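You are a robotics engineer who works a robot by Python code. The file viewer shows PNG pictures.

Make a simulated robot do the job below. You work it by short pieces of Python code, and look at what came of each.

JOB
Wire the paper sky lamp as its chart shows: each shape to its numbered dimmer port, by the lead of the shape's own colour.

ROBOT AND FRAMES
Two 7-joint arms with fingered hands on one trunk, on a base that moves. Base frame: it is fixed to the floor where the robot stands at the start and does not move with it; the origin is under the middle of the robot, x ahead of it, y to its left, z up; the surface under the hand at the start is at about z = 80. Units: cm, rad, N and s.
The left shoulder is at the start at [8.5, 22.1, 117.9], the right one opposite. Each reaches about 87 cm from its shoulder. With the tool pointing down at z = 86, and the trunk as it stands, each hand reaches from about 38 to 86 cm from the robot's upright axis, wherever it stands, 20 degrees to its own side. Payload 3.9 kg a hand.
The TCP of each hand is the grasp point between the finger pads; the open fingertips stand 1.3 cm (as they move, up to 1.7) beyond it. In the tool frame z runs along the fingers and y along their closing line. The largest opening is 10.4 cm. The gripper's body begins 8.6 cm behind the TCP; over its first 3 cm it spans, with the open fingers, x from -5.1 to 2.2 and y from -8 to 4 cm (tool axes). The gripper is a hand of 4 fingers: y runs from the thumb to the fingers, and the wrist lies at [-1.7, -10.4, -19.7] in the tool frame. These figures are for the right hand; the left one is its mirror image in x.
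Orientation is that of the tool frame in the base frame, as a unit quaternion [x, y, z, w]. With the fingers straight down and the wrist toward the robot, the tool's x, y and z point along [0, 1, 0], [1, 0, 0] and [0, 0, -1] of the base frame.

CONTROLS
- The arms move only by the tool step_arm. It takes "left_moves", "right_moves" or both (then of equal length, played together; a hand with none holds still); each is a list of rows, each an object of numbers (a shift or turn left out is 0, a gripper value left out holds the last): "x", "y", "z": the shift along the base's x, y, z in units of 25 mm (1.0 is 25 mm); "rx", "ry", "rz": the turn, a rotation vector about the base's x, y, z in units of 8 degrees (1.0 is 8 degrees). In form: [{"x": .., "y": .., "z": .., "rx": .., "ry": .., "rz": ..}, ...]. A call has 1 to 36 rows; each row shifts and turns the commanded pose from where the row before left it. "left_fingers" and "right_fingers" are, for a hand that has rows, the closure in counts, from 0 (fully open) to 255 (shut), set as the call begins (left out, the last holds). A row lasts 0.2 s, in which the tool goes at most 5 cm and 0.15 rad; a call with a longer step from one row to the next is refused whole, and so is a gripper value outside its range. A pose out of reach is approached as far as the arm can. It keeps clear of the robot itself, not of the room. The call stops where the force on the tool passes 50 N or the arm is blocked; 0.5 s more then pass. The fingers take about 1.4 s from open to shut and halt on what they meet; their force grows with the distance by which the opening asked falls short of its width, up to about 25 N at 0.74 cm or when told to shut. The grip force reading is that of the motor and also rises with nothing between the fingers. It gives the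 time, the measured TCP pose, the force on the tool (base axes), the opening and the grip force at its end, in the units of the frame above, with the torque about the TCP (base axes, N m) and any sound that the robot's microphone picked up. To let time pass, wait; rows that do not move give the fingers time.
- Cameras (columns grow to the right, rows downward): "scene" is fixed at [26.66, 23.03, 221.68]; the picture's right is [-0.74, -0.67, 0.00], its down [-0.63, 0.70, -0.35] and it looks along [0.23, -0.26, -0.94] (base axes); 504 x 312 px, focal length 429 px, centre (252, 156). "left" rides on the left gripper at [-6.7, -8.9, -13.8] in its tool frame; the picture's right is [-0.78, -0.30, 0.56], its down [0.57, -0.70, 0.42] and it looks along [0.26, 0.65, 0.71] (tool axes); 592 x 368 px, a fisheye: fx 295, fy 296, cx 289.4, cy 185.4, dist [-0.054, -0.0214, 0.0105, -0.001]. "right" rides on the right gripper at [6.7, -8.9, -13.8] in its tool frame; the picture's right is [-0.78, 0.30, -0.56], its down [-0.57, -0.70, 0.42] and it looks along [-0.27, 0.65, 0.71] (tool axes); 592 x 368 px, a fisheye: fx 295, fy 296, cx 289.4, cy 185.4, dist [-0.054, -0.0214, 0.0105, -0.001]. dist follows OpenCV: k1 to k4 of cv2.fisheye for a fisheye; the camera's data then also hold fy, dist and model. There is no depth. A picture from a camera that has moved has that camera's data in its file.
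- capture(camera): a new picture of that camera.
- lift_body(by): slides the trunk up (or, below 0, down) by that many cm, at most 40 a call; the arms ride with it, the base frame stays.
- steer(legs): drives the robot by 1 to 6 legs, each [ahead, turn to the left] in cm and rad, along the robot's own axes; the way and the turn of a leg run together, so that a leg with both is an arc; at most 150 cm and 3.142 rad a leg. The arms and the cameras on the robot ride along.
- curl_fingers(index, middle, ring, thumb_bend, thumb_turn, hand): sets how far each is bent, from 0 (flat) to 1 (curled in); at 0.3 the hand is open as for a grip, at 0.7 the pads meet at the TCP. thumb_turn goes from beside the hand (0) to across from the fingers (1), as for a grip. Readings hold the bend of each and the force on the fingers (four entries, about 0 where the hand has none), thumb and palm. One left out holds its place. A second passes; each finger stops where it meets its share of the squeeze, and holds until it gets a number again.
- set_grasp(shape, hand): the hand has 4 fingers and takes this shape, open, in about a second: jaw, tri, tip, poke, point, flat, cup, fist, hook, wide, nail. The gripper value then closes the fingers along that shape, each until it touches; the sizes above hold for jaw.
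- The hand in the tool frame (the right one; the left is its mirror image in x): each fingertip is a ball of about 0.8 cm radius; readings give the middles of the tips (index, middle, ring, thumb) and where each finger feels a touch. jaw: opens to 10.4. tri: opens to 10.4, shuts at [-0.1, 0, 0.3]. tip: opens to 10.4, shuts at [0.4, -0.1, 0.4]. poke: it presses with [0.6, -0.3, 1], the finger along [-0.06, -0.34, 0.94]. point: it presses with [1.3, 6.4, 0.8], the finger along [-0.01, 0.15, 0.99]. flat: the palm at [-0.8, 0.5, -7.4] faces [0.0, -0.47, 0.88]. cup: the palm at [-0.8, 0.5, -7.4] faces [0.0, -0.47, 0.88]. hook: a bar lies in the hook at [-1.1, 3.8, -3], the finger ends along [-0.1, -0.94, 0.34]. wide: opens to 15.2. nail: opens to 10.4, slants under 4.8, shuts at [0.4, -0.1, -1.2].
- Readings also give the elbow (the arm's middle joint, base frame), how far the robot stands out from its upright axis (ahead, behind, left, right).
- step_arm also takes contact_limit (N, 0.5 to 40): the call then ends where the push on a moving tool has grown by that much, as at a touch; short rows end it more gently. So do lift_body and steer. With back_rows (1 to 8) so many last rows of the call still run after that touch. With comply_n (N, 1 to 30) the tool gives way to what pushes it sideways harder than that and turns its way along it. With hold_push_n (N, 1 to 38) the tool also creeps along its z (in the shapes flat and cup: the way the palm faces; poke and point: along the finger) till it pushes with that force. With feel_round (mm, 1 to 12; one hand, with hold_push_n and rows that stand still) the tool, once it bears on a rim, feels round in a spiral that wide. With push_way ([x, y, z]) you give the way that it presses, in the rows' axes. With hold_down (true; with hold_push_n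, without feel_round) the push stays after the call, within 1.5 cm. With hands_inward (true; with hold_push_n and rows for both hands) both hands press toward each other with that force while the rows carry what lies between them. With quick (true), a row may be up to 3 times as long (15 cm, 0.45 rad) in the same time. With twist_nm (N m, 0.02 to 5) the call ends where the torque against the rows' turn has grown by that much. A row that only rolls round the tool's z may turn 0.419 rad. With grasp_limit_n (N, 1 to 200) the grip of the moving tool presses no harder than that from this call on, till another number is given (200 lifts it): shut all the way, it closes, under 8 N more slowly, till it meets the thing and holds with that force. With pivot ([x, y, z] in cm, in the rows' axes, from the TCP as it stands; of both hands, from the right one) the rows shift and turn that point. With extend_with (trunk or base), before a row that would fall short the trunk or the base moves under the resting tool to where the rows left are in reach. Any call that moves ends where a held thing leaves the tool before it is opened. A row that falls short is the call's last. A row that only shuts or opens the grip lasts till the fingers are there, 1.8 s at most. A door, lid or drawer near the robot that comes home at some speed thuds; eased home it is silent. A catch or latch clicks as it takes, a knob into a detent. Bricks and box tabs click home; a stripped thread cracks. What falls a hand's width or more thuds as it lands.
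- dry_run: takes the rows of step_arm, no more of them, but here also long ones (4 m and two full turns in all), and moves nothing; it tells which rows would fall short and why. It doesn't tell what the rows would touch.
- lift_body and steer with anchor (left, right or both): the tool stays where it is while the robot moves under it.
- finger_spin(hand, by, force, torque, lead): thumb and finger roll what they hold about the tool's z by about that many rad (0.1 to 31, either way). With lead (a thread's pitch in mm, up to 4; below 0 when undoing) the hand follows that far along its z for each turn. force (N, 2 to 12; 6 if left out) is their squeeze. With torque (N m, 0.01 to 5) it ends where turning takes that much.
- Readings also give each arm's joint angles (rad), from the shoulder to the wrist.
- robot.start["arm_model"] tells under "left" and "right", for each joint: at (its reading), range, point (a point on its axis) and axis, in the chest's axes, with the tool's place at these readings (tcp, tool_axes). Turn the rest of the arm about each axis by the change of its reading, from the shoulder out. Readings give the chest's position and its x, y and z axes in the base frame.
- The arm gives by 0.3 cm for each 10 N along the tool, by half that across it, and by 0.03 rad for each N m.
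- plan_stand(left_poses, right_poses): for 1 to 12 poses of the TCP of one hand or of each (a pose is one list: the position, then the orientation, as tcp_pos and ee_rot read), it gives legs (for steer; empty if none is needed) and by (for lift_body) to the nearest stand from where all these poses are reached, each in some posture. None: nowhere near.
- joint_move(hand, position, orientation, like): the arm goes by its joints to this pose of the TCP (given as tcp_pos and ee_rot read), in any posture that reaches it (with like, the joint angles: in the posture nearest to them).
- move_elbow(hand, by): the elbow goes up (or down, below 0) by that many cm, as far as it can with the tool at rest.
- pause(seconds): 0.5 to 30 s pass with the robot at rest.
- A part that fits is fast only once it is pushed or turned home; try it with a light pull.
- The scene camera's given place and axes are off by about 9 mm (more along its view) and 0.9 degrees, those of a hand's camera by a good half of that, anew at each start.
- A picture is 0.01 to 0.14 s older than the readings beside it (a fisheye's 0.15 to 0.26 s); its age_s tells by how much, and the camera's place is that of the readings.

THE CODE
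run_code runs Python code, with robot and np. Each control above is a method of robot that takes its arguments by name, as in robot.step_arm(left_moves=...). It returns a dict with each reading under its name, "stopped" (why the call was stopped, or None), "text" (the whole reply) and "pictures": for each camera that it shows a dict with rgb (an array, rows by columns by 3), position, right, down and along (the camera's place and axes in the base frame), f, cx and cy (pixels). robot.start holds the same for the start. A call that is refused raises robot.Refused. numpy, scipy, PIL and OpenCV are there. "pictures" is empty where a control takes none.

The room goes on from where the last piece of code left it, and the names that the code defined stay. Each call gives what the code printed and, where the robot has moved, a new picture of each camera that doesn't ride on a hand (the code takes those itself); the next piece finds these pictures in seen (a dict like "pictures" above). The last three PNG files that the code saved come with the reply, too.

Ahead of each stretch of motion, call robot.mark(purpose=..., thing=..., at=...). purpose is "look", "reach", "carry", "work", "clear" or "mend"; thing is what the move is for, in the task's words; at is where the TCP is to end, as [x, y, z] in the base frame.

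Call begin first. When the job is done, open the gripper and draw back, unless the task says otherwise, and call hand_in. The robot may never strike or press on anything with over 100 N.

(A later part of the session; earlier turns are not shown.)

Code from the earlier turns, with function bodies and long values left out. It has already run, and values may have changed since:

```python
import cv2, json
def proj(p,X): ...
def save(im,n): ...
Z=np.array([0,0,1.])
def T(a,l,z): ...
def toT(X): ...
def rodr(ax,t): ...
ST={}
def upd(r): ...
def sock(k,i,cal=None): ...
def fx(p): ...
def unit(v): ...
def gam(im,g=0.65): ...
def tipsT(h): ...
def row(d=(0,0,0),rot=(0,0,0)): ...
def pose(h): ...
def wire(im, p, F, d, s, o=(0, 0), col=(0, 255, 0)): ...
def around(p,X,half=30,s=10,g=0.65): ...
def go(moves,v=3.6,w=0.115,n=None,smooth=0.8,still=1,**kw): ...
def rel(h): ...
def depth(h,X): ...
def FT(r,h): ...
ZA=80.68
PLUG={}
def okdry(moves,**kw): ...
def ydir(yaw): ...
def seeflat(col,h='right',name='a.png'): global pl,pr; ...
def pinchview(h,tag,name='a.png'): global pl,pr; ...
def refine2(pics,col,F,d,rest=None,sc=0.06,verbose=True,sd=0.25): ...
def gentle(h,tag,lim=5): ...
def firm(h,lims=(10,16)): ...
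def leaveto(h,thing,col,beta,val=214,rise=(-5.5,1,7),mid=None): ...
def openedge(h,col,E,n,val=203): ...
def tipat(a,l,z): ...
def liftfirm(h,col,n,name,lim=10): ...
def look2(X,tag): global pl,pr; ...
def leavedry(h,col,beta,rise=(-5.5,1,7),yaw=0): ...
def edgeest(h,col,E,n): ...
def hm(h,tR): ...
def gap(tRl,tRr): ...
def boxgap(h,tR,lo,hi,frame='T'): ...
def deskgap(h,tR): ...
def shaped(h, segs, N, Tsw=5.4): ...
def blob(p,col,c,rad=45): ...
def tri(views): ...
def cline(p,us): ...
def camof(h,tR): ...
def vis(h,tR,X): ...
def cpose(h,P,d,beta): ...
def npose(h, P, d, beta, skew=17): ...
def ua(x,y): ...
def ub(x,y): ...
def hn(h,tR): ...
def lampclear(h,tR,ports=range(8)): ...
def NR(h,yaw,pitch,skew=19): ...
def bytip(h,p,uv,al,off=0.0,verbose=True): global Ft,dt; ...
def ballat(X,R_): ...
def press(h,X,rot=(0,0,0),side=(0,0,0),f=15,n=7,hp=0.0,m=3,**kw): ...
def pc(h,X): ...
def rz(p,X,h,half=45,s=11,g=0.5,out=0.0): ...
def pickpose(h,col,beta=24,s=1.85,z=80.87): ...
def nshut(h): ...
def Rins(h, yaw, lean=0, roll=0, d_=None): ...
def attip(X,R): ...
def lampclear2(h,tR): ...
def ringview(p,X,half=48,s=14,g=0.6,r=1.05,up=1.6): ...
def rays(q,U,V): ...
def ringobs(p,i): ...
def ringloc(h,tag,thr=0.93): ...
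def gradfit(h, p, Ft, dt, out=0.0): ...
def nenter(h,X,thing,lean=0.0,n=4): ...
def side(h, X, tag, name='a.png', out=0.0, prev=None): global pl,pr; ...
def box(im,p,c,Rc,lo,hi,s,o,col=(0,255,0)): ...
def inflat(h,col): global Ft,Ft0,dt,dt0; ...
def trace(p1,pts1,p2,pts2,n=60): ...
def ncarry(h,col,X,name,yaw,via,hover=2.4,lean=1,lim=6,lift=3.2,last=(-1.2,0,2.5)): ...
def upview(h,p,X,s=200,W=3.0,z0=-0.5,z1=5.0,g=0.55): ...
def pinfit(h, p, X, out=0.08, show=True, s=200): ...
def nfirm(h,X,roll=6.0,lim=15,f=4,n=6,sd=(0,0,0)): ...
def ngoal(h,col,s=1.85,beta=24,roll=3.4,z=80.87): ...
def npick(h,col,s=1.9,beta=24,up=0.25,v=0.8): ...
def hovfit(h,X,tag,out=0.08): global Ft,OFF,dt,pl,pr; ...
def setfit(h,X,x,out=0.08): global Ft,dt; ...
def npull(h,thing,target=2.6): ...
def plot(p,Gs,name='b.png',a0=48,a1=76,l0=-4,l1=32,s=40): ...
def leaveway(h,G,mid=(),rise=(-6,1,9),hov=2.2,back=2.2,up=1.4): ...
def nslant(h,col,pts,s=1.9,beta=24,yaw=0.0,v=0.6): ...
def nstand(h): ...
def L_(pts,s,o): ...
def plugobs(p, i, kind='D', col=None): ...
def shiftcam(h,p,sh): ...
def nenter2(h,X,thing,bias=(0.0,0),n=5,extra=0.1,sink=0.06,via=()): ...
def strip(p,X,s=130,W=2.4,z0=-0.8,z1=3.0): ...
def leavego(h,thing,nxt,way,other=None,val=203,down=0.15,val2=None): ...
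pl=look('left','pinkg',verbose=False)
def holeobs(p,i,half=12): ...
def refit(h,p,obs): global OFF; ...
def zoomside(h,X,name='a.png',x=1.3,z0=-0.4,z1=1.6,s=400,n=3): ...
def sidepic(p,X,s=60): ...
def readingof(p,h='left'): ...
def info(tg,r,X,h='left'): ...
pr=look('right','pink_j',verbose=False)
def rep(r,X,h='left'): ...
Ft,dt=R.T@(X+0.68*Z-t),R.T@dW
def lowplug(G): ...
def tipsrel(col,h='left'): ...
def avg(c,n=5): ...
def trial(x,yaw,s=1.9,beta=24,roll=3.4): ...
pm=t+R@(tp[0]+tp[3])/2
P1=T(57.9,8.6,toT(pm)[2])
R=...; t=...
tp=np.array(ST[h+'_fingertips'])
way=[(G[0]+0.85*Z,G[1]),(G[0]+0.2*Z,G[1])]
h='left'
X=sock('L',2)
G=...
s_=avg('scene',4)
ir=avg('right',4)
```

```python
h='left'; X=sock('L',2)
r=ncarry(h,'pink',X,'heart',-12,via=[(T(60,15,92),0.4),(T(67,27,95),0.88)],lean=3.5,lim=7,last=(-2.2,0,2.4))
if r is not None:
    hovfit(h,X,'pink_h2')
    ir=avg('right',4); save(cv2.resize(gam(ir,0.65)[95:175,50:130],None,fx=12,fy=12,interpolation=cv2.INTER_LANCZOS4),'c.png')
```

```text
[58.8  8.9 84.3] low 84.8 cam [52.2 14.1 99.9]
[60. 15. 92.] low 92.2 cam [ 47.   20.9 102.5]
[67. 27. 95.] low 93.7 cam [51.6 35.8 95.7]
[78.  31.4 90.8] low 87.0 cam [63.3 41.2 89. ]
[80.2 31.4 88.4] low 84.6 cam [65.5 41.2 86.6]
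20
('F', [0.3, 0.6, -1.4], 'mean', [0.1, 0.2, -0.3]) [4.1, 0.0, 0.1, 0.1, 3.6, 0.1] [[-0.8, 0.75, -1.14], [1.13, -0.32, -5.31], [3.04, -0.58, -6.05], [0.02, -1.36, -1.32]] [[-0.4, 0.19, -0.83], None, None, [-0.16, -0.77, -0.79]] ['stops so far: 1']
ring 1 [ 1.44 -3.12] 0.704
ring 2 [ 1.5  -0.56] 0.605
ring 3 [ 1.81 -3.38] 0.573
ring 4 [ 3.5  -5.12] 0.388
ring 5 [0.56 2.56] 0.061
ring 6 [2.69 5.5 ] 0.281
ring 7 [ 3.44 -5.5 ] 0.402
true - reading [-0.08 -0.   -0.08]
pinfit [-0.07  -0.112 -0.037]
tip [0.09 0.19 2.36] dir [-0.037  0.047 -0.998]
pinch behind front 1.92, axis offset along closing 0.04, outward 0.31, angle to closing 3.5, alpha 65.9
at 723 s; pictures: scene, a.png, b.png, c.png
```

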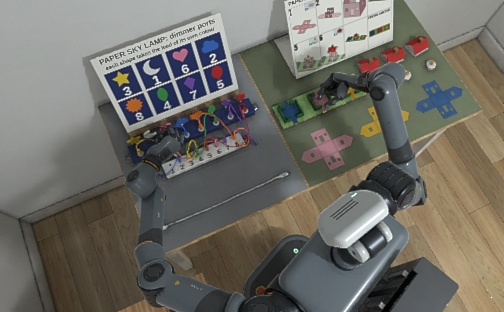

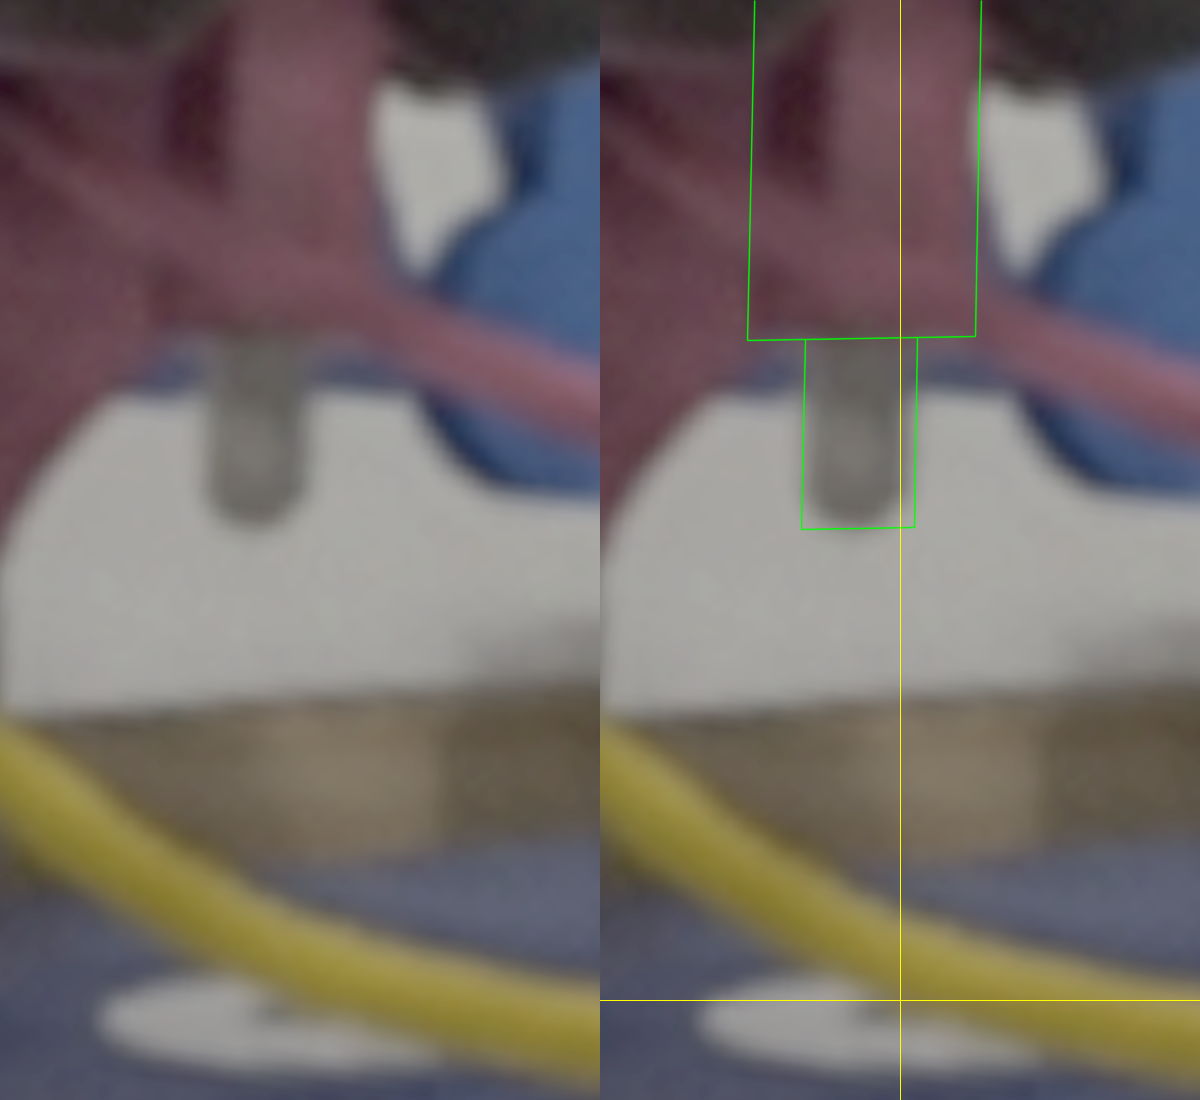

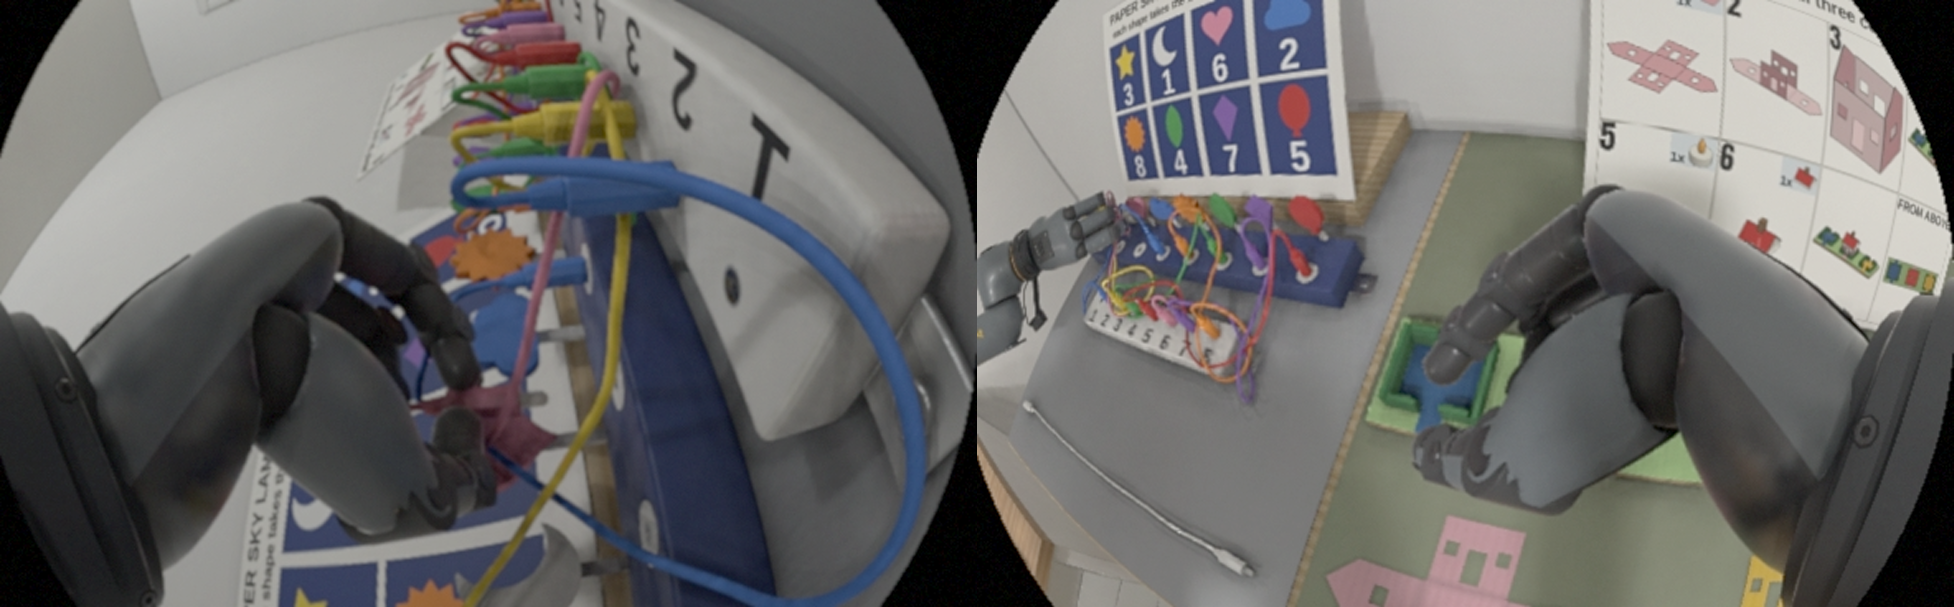

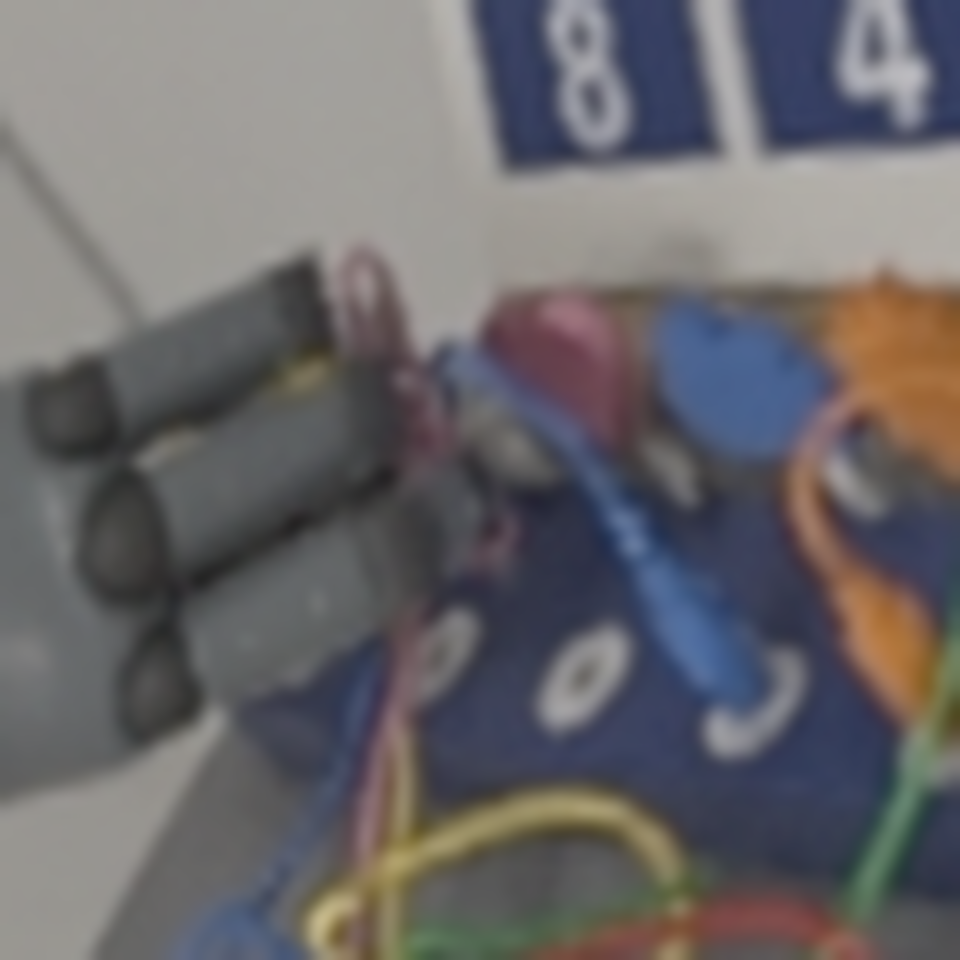

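```python
h='left'; X=sock('L',2); p=pl; q=fx(p); v=unit((X-q['position'])*[1,1,0]); rt=np.cross(v,Z)
u2=proj(q,X+0.08*rt-0.1*Z); print(u2-proj(q,X))
ho=holeobs(p,0); print(ho-proj(q,sock('D',0))); o1=ringobs(p,1)
refit(h,p,[(sock('D',0),ho,0.8),(X,u2,0.3),(sock('L',1),o1[0],0.8)])
Ft,dt=pinfit(h,p,X,out=0.05); print('tip',depth(h,X),'dir',toT(pose(h)[1]@dt).round(3)); rel(h); print(plugobs(p,3,'L','blue')[:2],pc(h,X))
zoomside(h,X,name='b.png',x=1.3,z0=2.2,z1=4.6,s=400)
# observer's check
t,R=pose(h); F_=t+R@Ft; d_=R@dt
a,o,s=around(dict(pr,rgb=ir),F_,20,22); wire(a,pr,F_,d_,s,o)
for i in (1,2,3):
    u=(proj(fx(pr),sock('L',i))-o+0.5)*s; cv2.circle(a,tuple(u.astype(int)),5,(255,255,0),-1)
save(a,'c.png')
```

```text
[ 1.50891829 -1.62375439]
[ 2.96709974 -2.14175252]
res [[-0.79, -0.28], [0.05, 0.01], [0.44, 1.11]]
true - reading [-0.06  0.08  0.03]
pinfit [-0.07  -0.125 -0.037]
tip [0.09 0.29 2.47] dir [-0.037  0.047 -0.998]
pinch behind front 1.92, axis offset along closing 0.03, outward 0.28, angle to closing 3.5, alpha 65.9
(np.float64(0.047519222209253864), np.float64(1.1630545490343305)) [-0.08  0.23  5.35]
at 723 s; pictures: a.png, b.png, c.png
```

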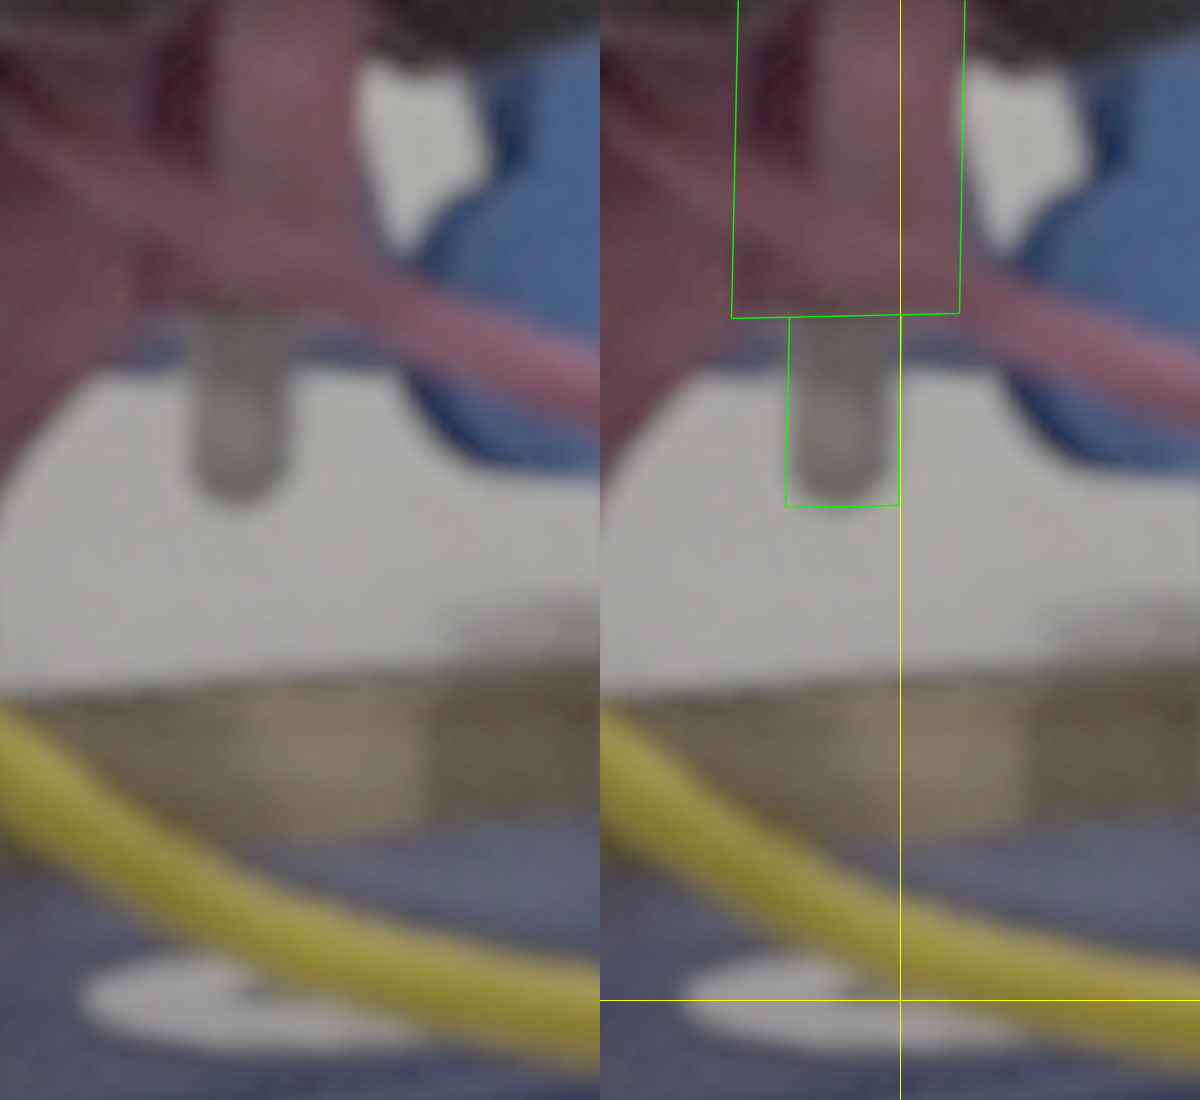

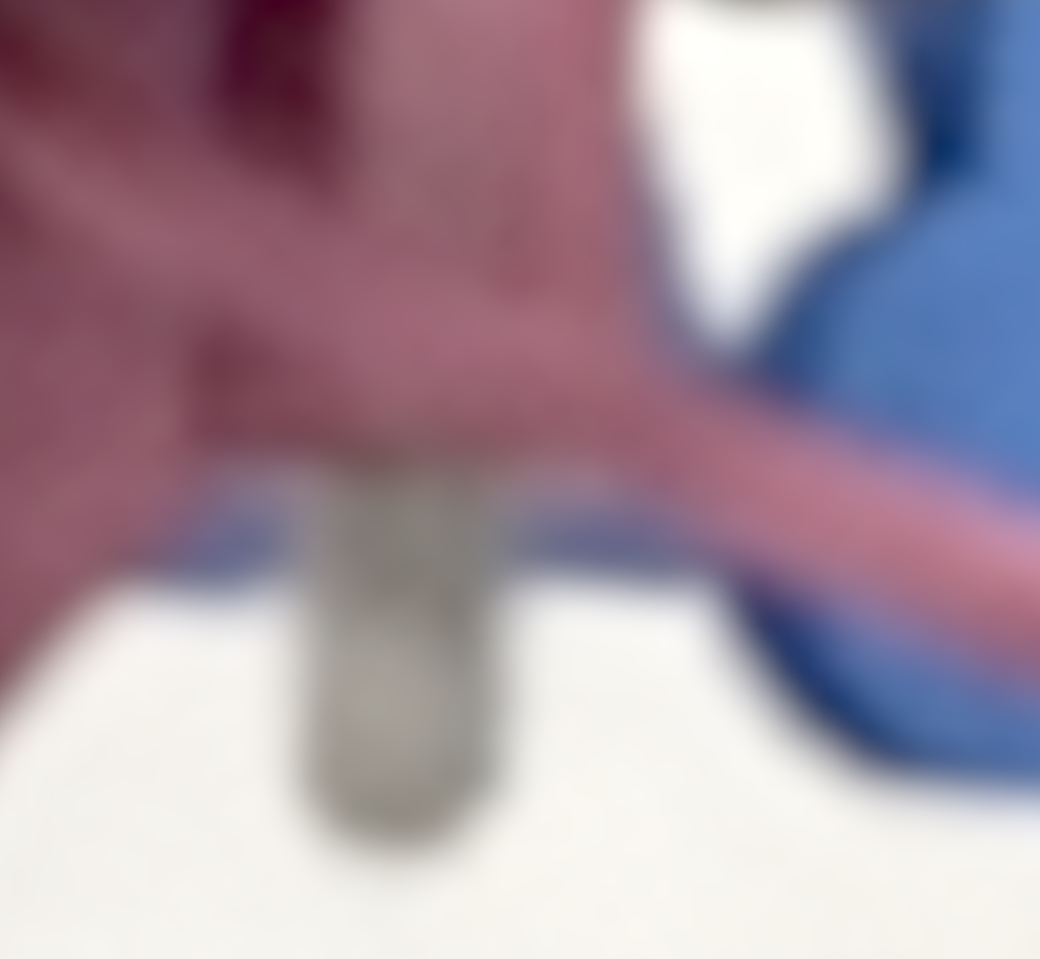

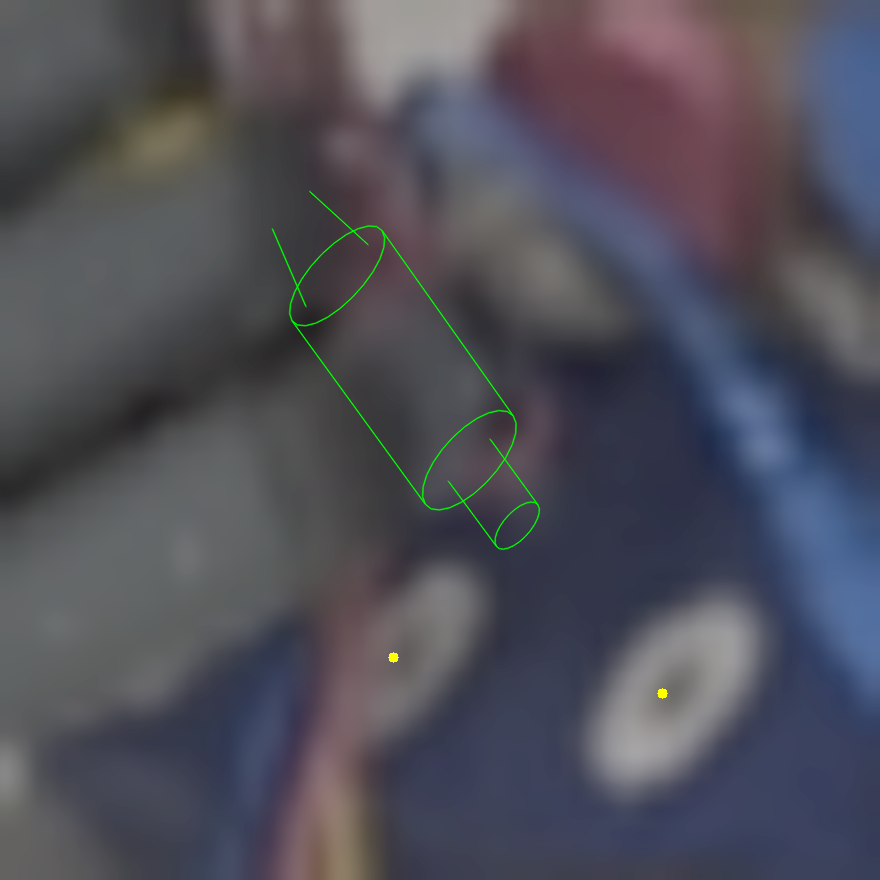

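```python
h='left'; X=sock('L',2)
r=nenter2(h,X,'pink lead plug into the heart socket',bias=tuple(toT(-0.06*v)[:2]),extra=0.12,sink=0.08)
rep(r,X); v,rt=side(h,X,'pink_e2',name='b.png'); zoomside(h,X,x=2.2,z0=-0.4,z1=3.6,s=250)
def obsview(X,name='c.png',i=None):
    global ir
    ir=avg('right',4); a,o,s=around(dict(pr,rgb=ir),X+2*Z,24,18)
    for zz in (0,1,2,3,4,5):
        u=(proj(fx(pr),X+zz*Z)-o+0.5)*s+np.array([15,-3])*18/22; cv2.circle(a,tuple(u.astype(int)),4,(255,255,0),-1)
    save(a,name)
obsview(X)
```

```text
rows 7 enter [-0.34  0.14 -0.24] back [-0.22  0.15  0.  ] ('F', [0.2, 0.7, 1.5], 'mean', None) [4.8, 0.0, 0.0, 0.0, 5.0, 0.1] [-0.8, 0.75, -1.14] [0.02, -1.36, -1.32] ['a touch in row 12; it went on from row 13', 'stops so far: 1']
 t 726 pc [-0.46  0.    2.61] pc.f -0.45 pc.e 0.08 d 2.27 F [0.2 0.7 1.5] g 4.8 zt 27 dz -0.23 ['a touch in row 12; it went on ']
mean None M [-0.8 -2.1 -0.3] ff [4.8, 0.0, 0.0, 0.0, 5.0, 0.1] touch [[-0.16, -0.55, 2.52], [0.08, 0.35, 2.4]]
view [ 0.84 -0.54  0.  ] right [-0.54 -0.84  0.  ] cam z 83.82 pc [-0.52  0.08  2.64] tips [-0.8, 0.75, -1.14] [0.02, -1.36, -1.32]
at 726 s; pictures: scene, b.png, a.png, c.png
```

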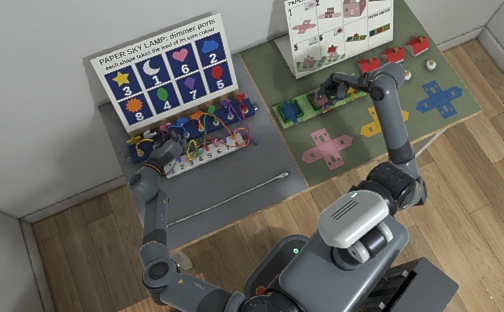

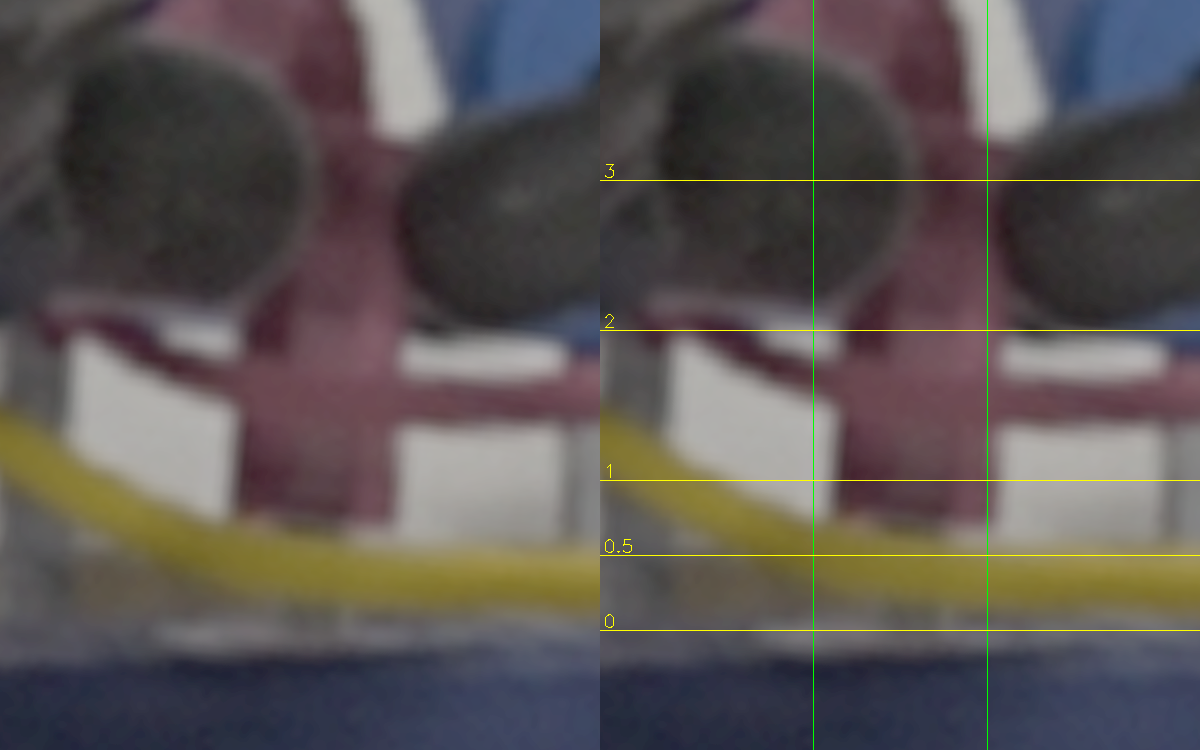

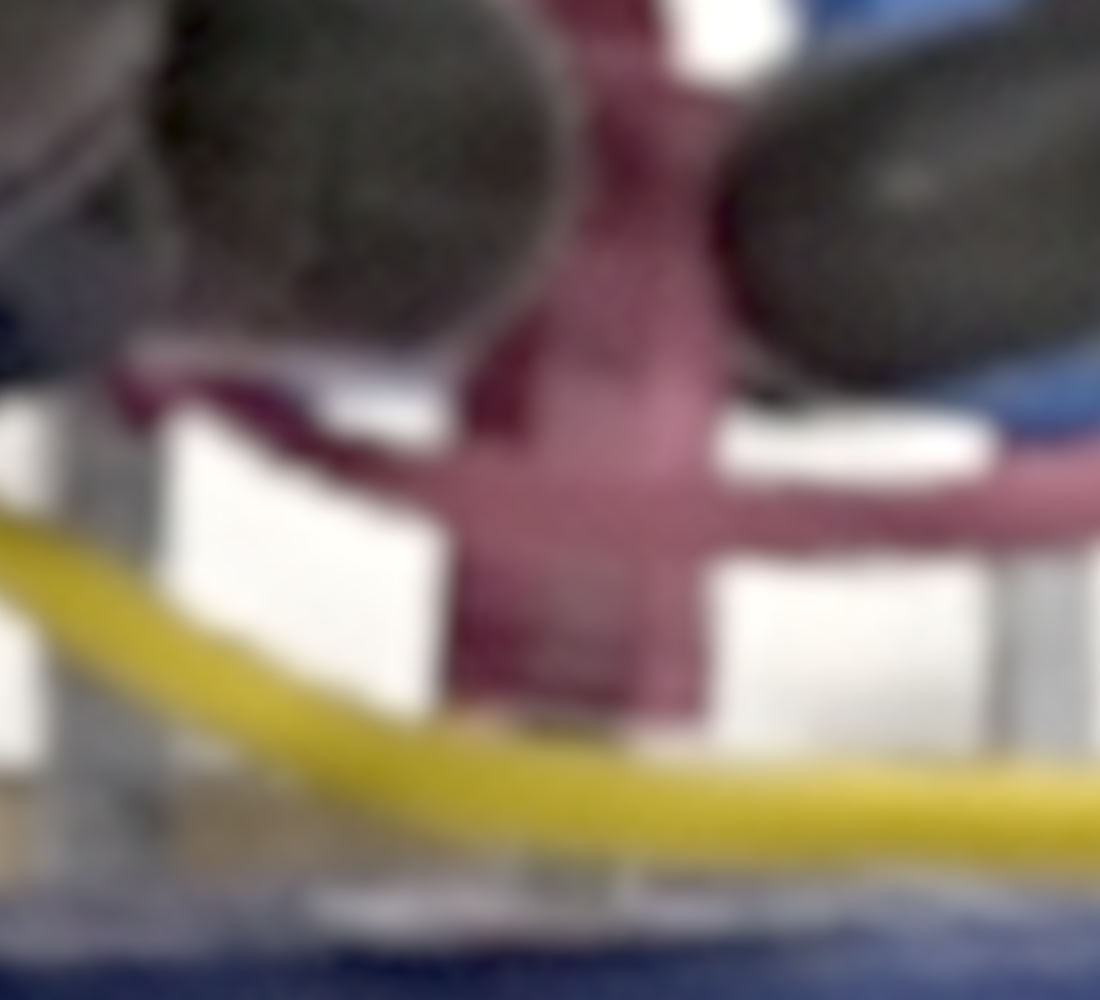

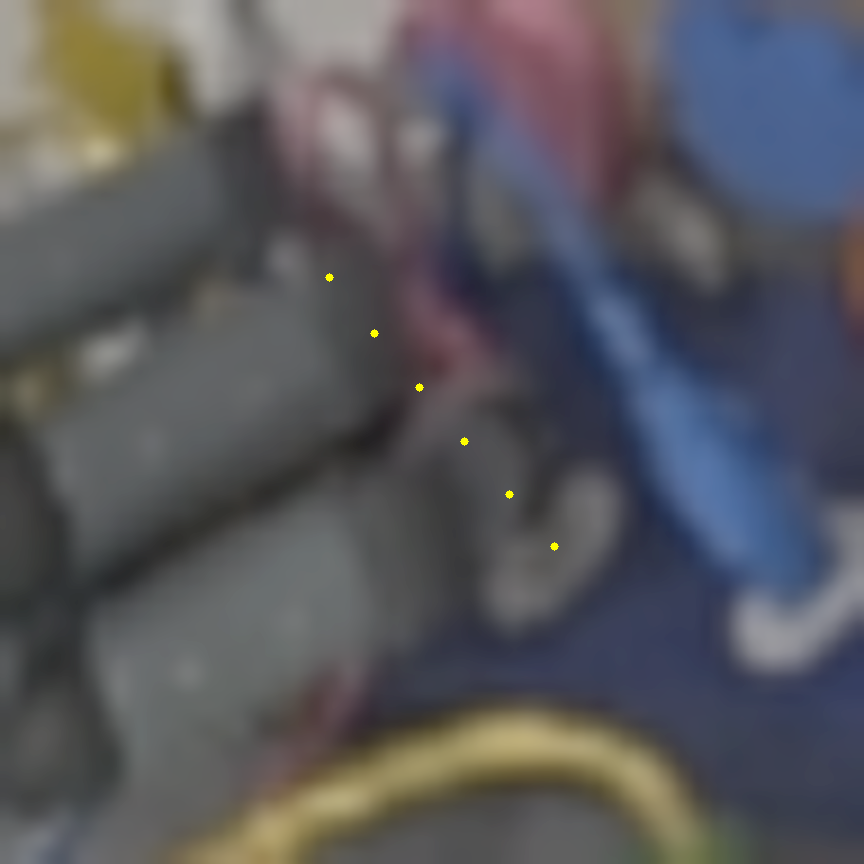

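```python
h='left'; X=sock('L',2)
robot.mark(purpose='work',thing='pink lead plug into the heart socket',at=(pose(h)[0]-0.7*Z).round(1).tolist())
r=press(h,X,rot=np.cross(Z,-v)*1.5+np.cross(Z,-rt)*1.0,side=-0.02*v,f=6,hp=-0.15,n=6,m=3,left_fingers=255,grasp_limit_n=11)
rep(r,X); v,rt=side(h,X,'pink_f2',name='b.png'); zoomside(h,X,x=2.2,z0=-0.4,z1=3.6,s=250); obsview(X)
```

```text
press [-0.26  0.04 -0.6 ] F(T) [ 0.3 -0.2  3.7] [ 1.  -0.3  4.1] [10.1, 0.1, 0.1, 0.0, 10.2, 0.0] []
 t 728 pc [-0.47  0.1   2.39] pc.f -0.48 pc.e 0.01 d 2.08 F [ 1.  -0.3  4.1] g 10.1 zt 26 dz -0.29 []
mean [ 0.3 -0.2  3.7] M [ 4.9 -1.8  2.1] ff [10.1, 0.1, 0.1, 0.0, 10.2, 0.0] touch [[-0.04, -0.52, 2.18], [0.1, 0.46, 2.07]]
view [ 0.84 -0.54  0.  ] right [-0.54 -0.84  0.  ] cam z 83.15 pc [-0.53  0.18  2.41] tips [-0.76, 0.62, -1.25] [0.17, -1.24, -1.32]
at 728 s; pictures: scene, b.png, a.png, c.png
```

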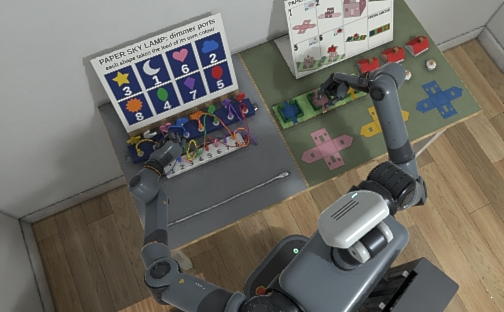

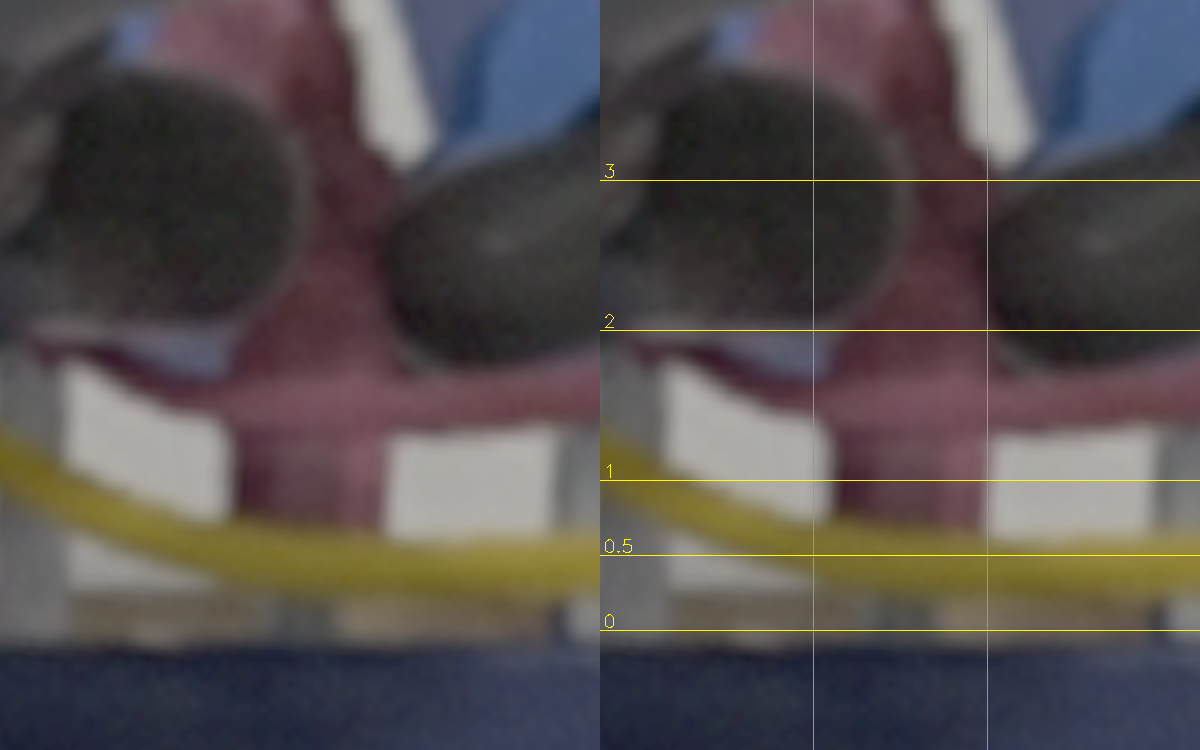

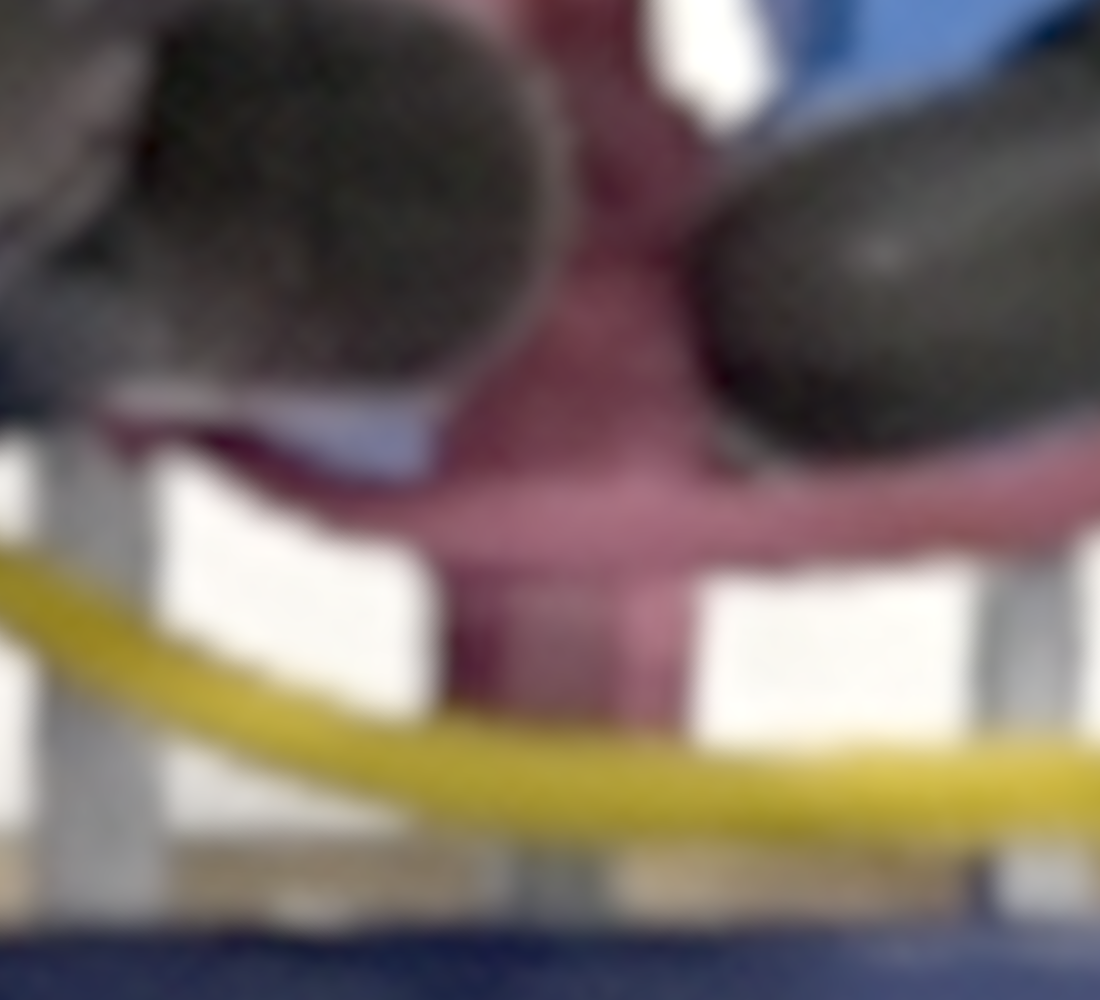

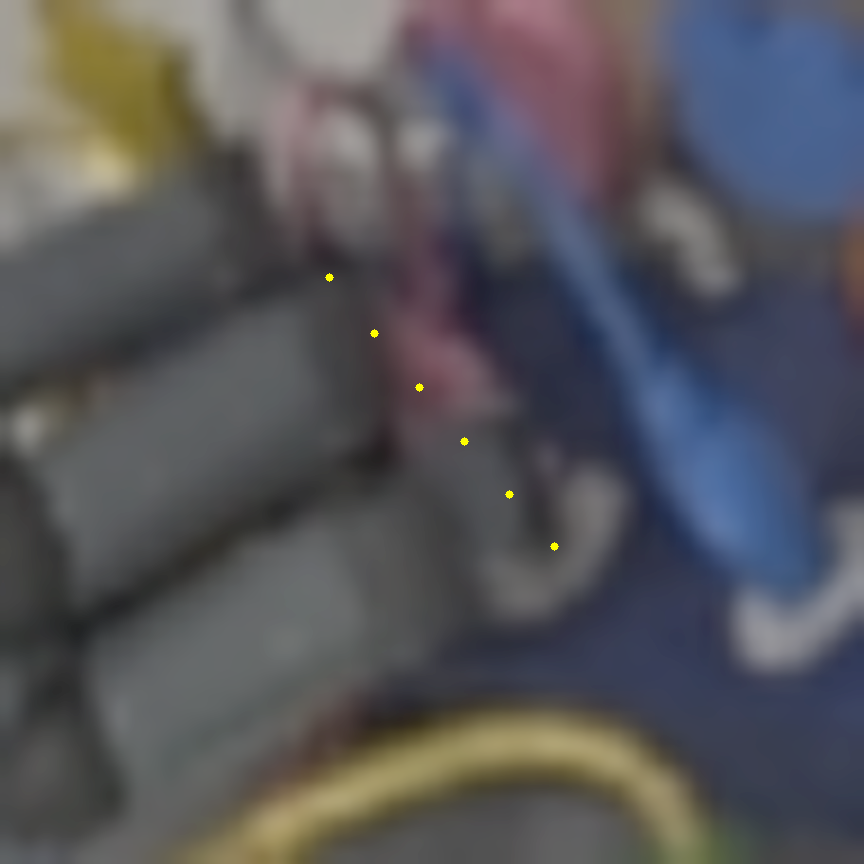

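```python
h='left'; X=sock('L',2)
robot.mark(purpose='work',thing='pink lead plug into the heart socket',at=(pose(h)[0]-0.55*Z).round(1).tolist())
r=press(h,X,rot=np.cross(Z,-rt)*0.8,side=0.02*v,f=13,hp=-0.15,n=8,m=3,left_fingers=255,grasp_limit_n=15)
rep(r,X); v,rt=side(h,X,'pink_p3',name='b.png'); zoomside(h,X,x=2.2,z0=-0.4,z1=3.6,s=250); obsview(X)
```

```text
press [-0.22 -0.05 -1.15] F(T) [ 0.1 -0.5 10.5] [ 1.4 -1.6 11.9] [14.4, 0.0, 0.0, 0.0, 14.7, 0.0] []
 t 730 pc [-0.39  0.05  1.97] pc.f -0.39 pc.e 0.06 d 2.11 F [ 1.4 -1.6 11.9] g 14.4 zt 26 dz -0.53 []
mean [ 0.1 -0.5 10.5] M [1.  4.9 3.3] ff [14.4, 0.0, 0.0, 0.0, 14.7, 0.0] touch [[-0.04, -0.53, 1.71], [0.32, 0.35, 1.76]]
view [ 0.84 -0.54  0.  ] right [-0.54 -0.84  0.  ] cam z 82.40 pc [-0.45  0.13  2.  ] tips [-0.76, 0.62, -1.25] [0.43, -1.12, -1.37]
at 730 s; pictures: scene, b.png, a.png, c.png
```

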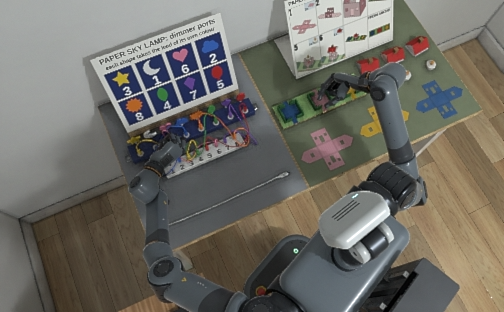

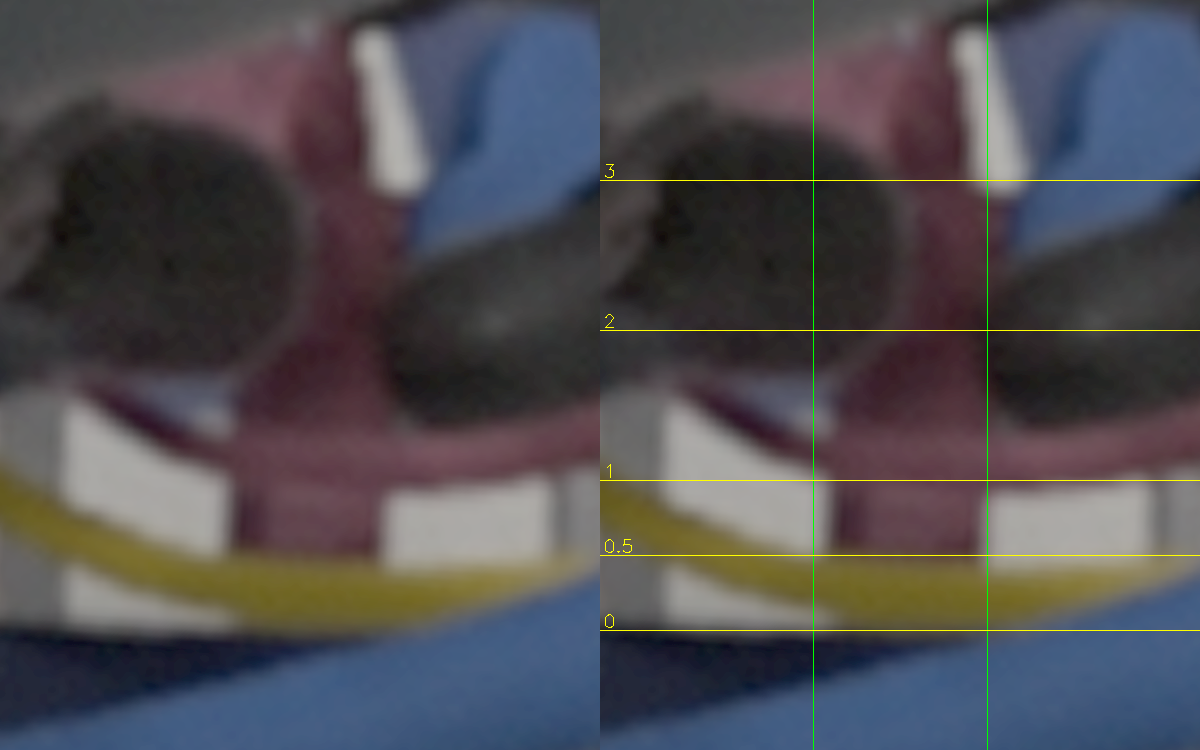

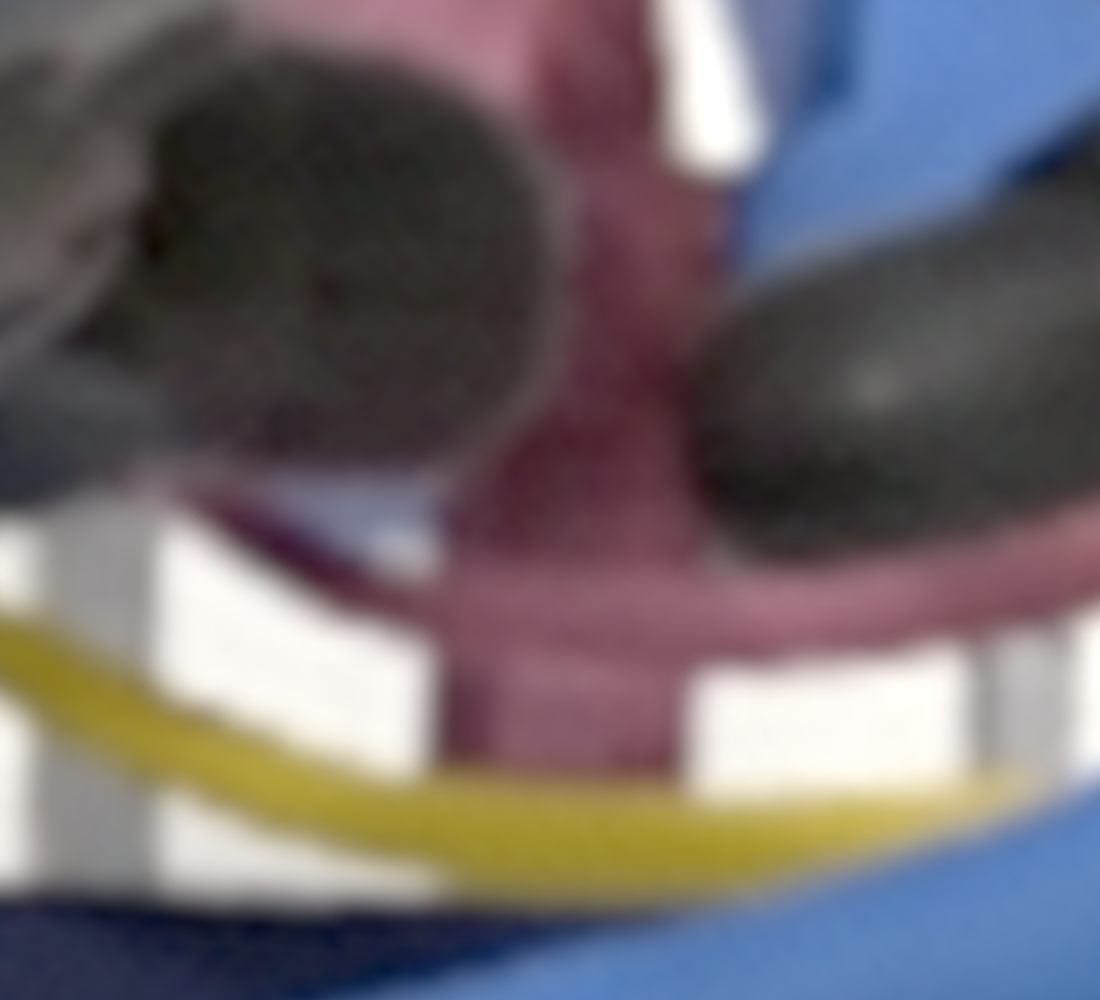

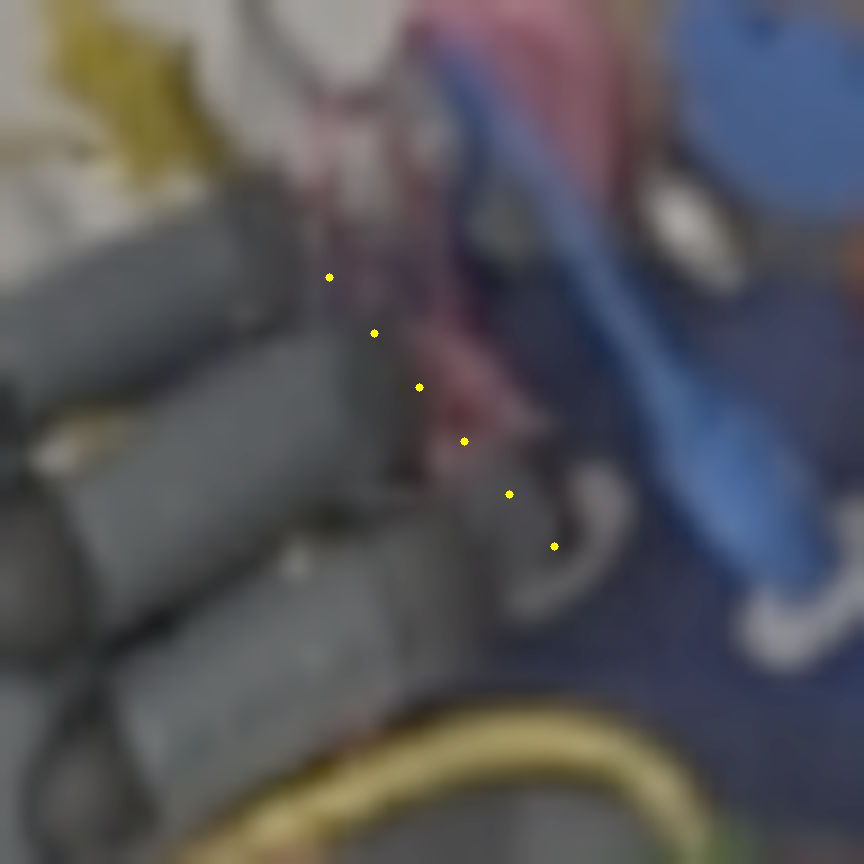

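```python
h='left'; X=sock('L',2)
robot.mark(purpose='work',thing='pink lead plug into the heart socket',at=(pose(h)[0]-0.3*Z).round(1).tolist())
r=press(h,X,rot=np.cross(Z,-rt)*3.2,side=-0.05*v,f=13,hp=-0.25,n=8,m=4,left_fingers=255,grasp_limit_n=15)
rep(r,X); v,rt=side(h,X,'pink_p4',name='b.png'); zoomside(h,X,x=2.2,z0=-0.4,z1=3.6,s=250); obsview(X)
```

```text
press [-0.31 -0.07 -1.63] F(T) [-0.  -0.5 10.6] [ 0.1 -0.7 12.3] [15.4, 0.0, 0.1, 0.0, 15.0, 0.0] ['heard: snap']
 t 731 pc [-0.37  0.17  1.48] pc.f -0.40 pc.e -0.06 d 2.11 F [ 0.1 -0.7 12.3] g 15.4 zt 27 dz -0.41 ['heard: snap']
mean [-0.  -0.5 10.6] M [-0.9 10.4 -1.6] ff [15.4, 0.0, 0.1, 0.0, 15.0, 0.0] touch [[-0.01, -0.41, 1.21], [0.26, 0.47, 1.37]]
view [ 0.84 -0.54  0.  ] right [-0.54 -0.84  0.  ] cam z 81.99 pc [-0.43  0.25  1.51] tips [-0.76, 0.62, -1.25] [0.43, -1.12, -1.37]
at 731 s; pictures: scene, b.png, a.png, c.png
```

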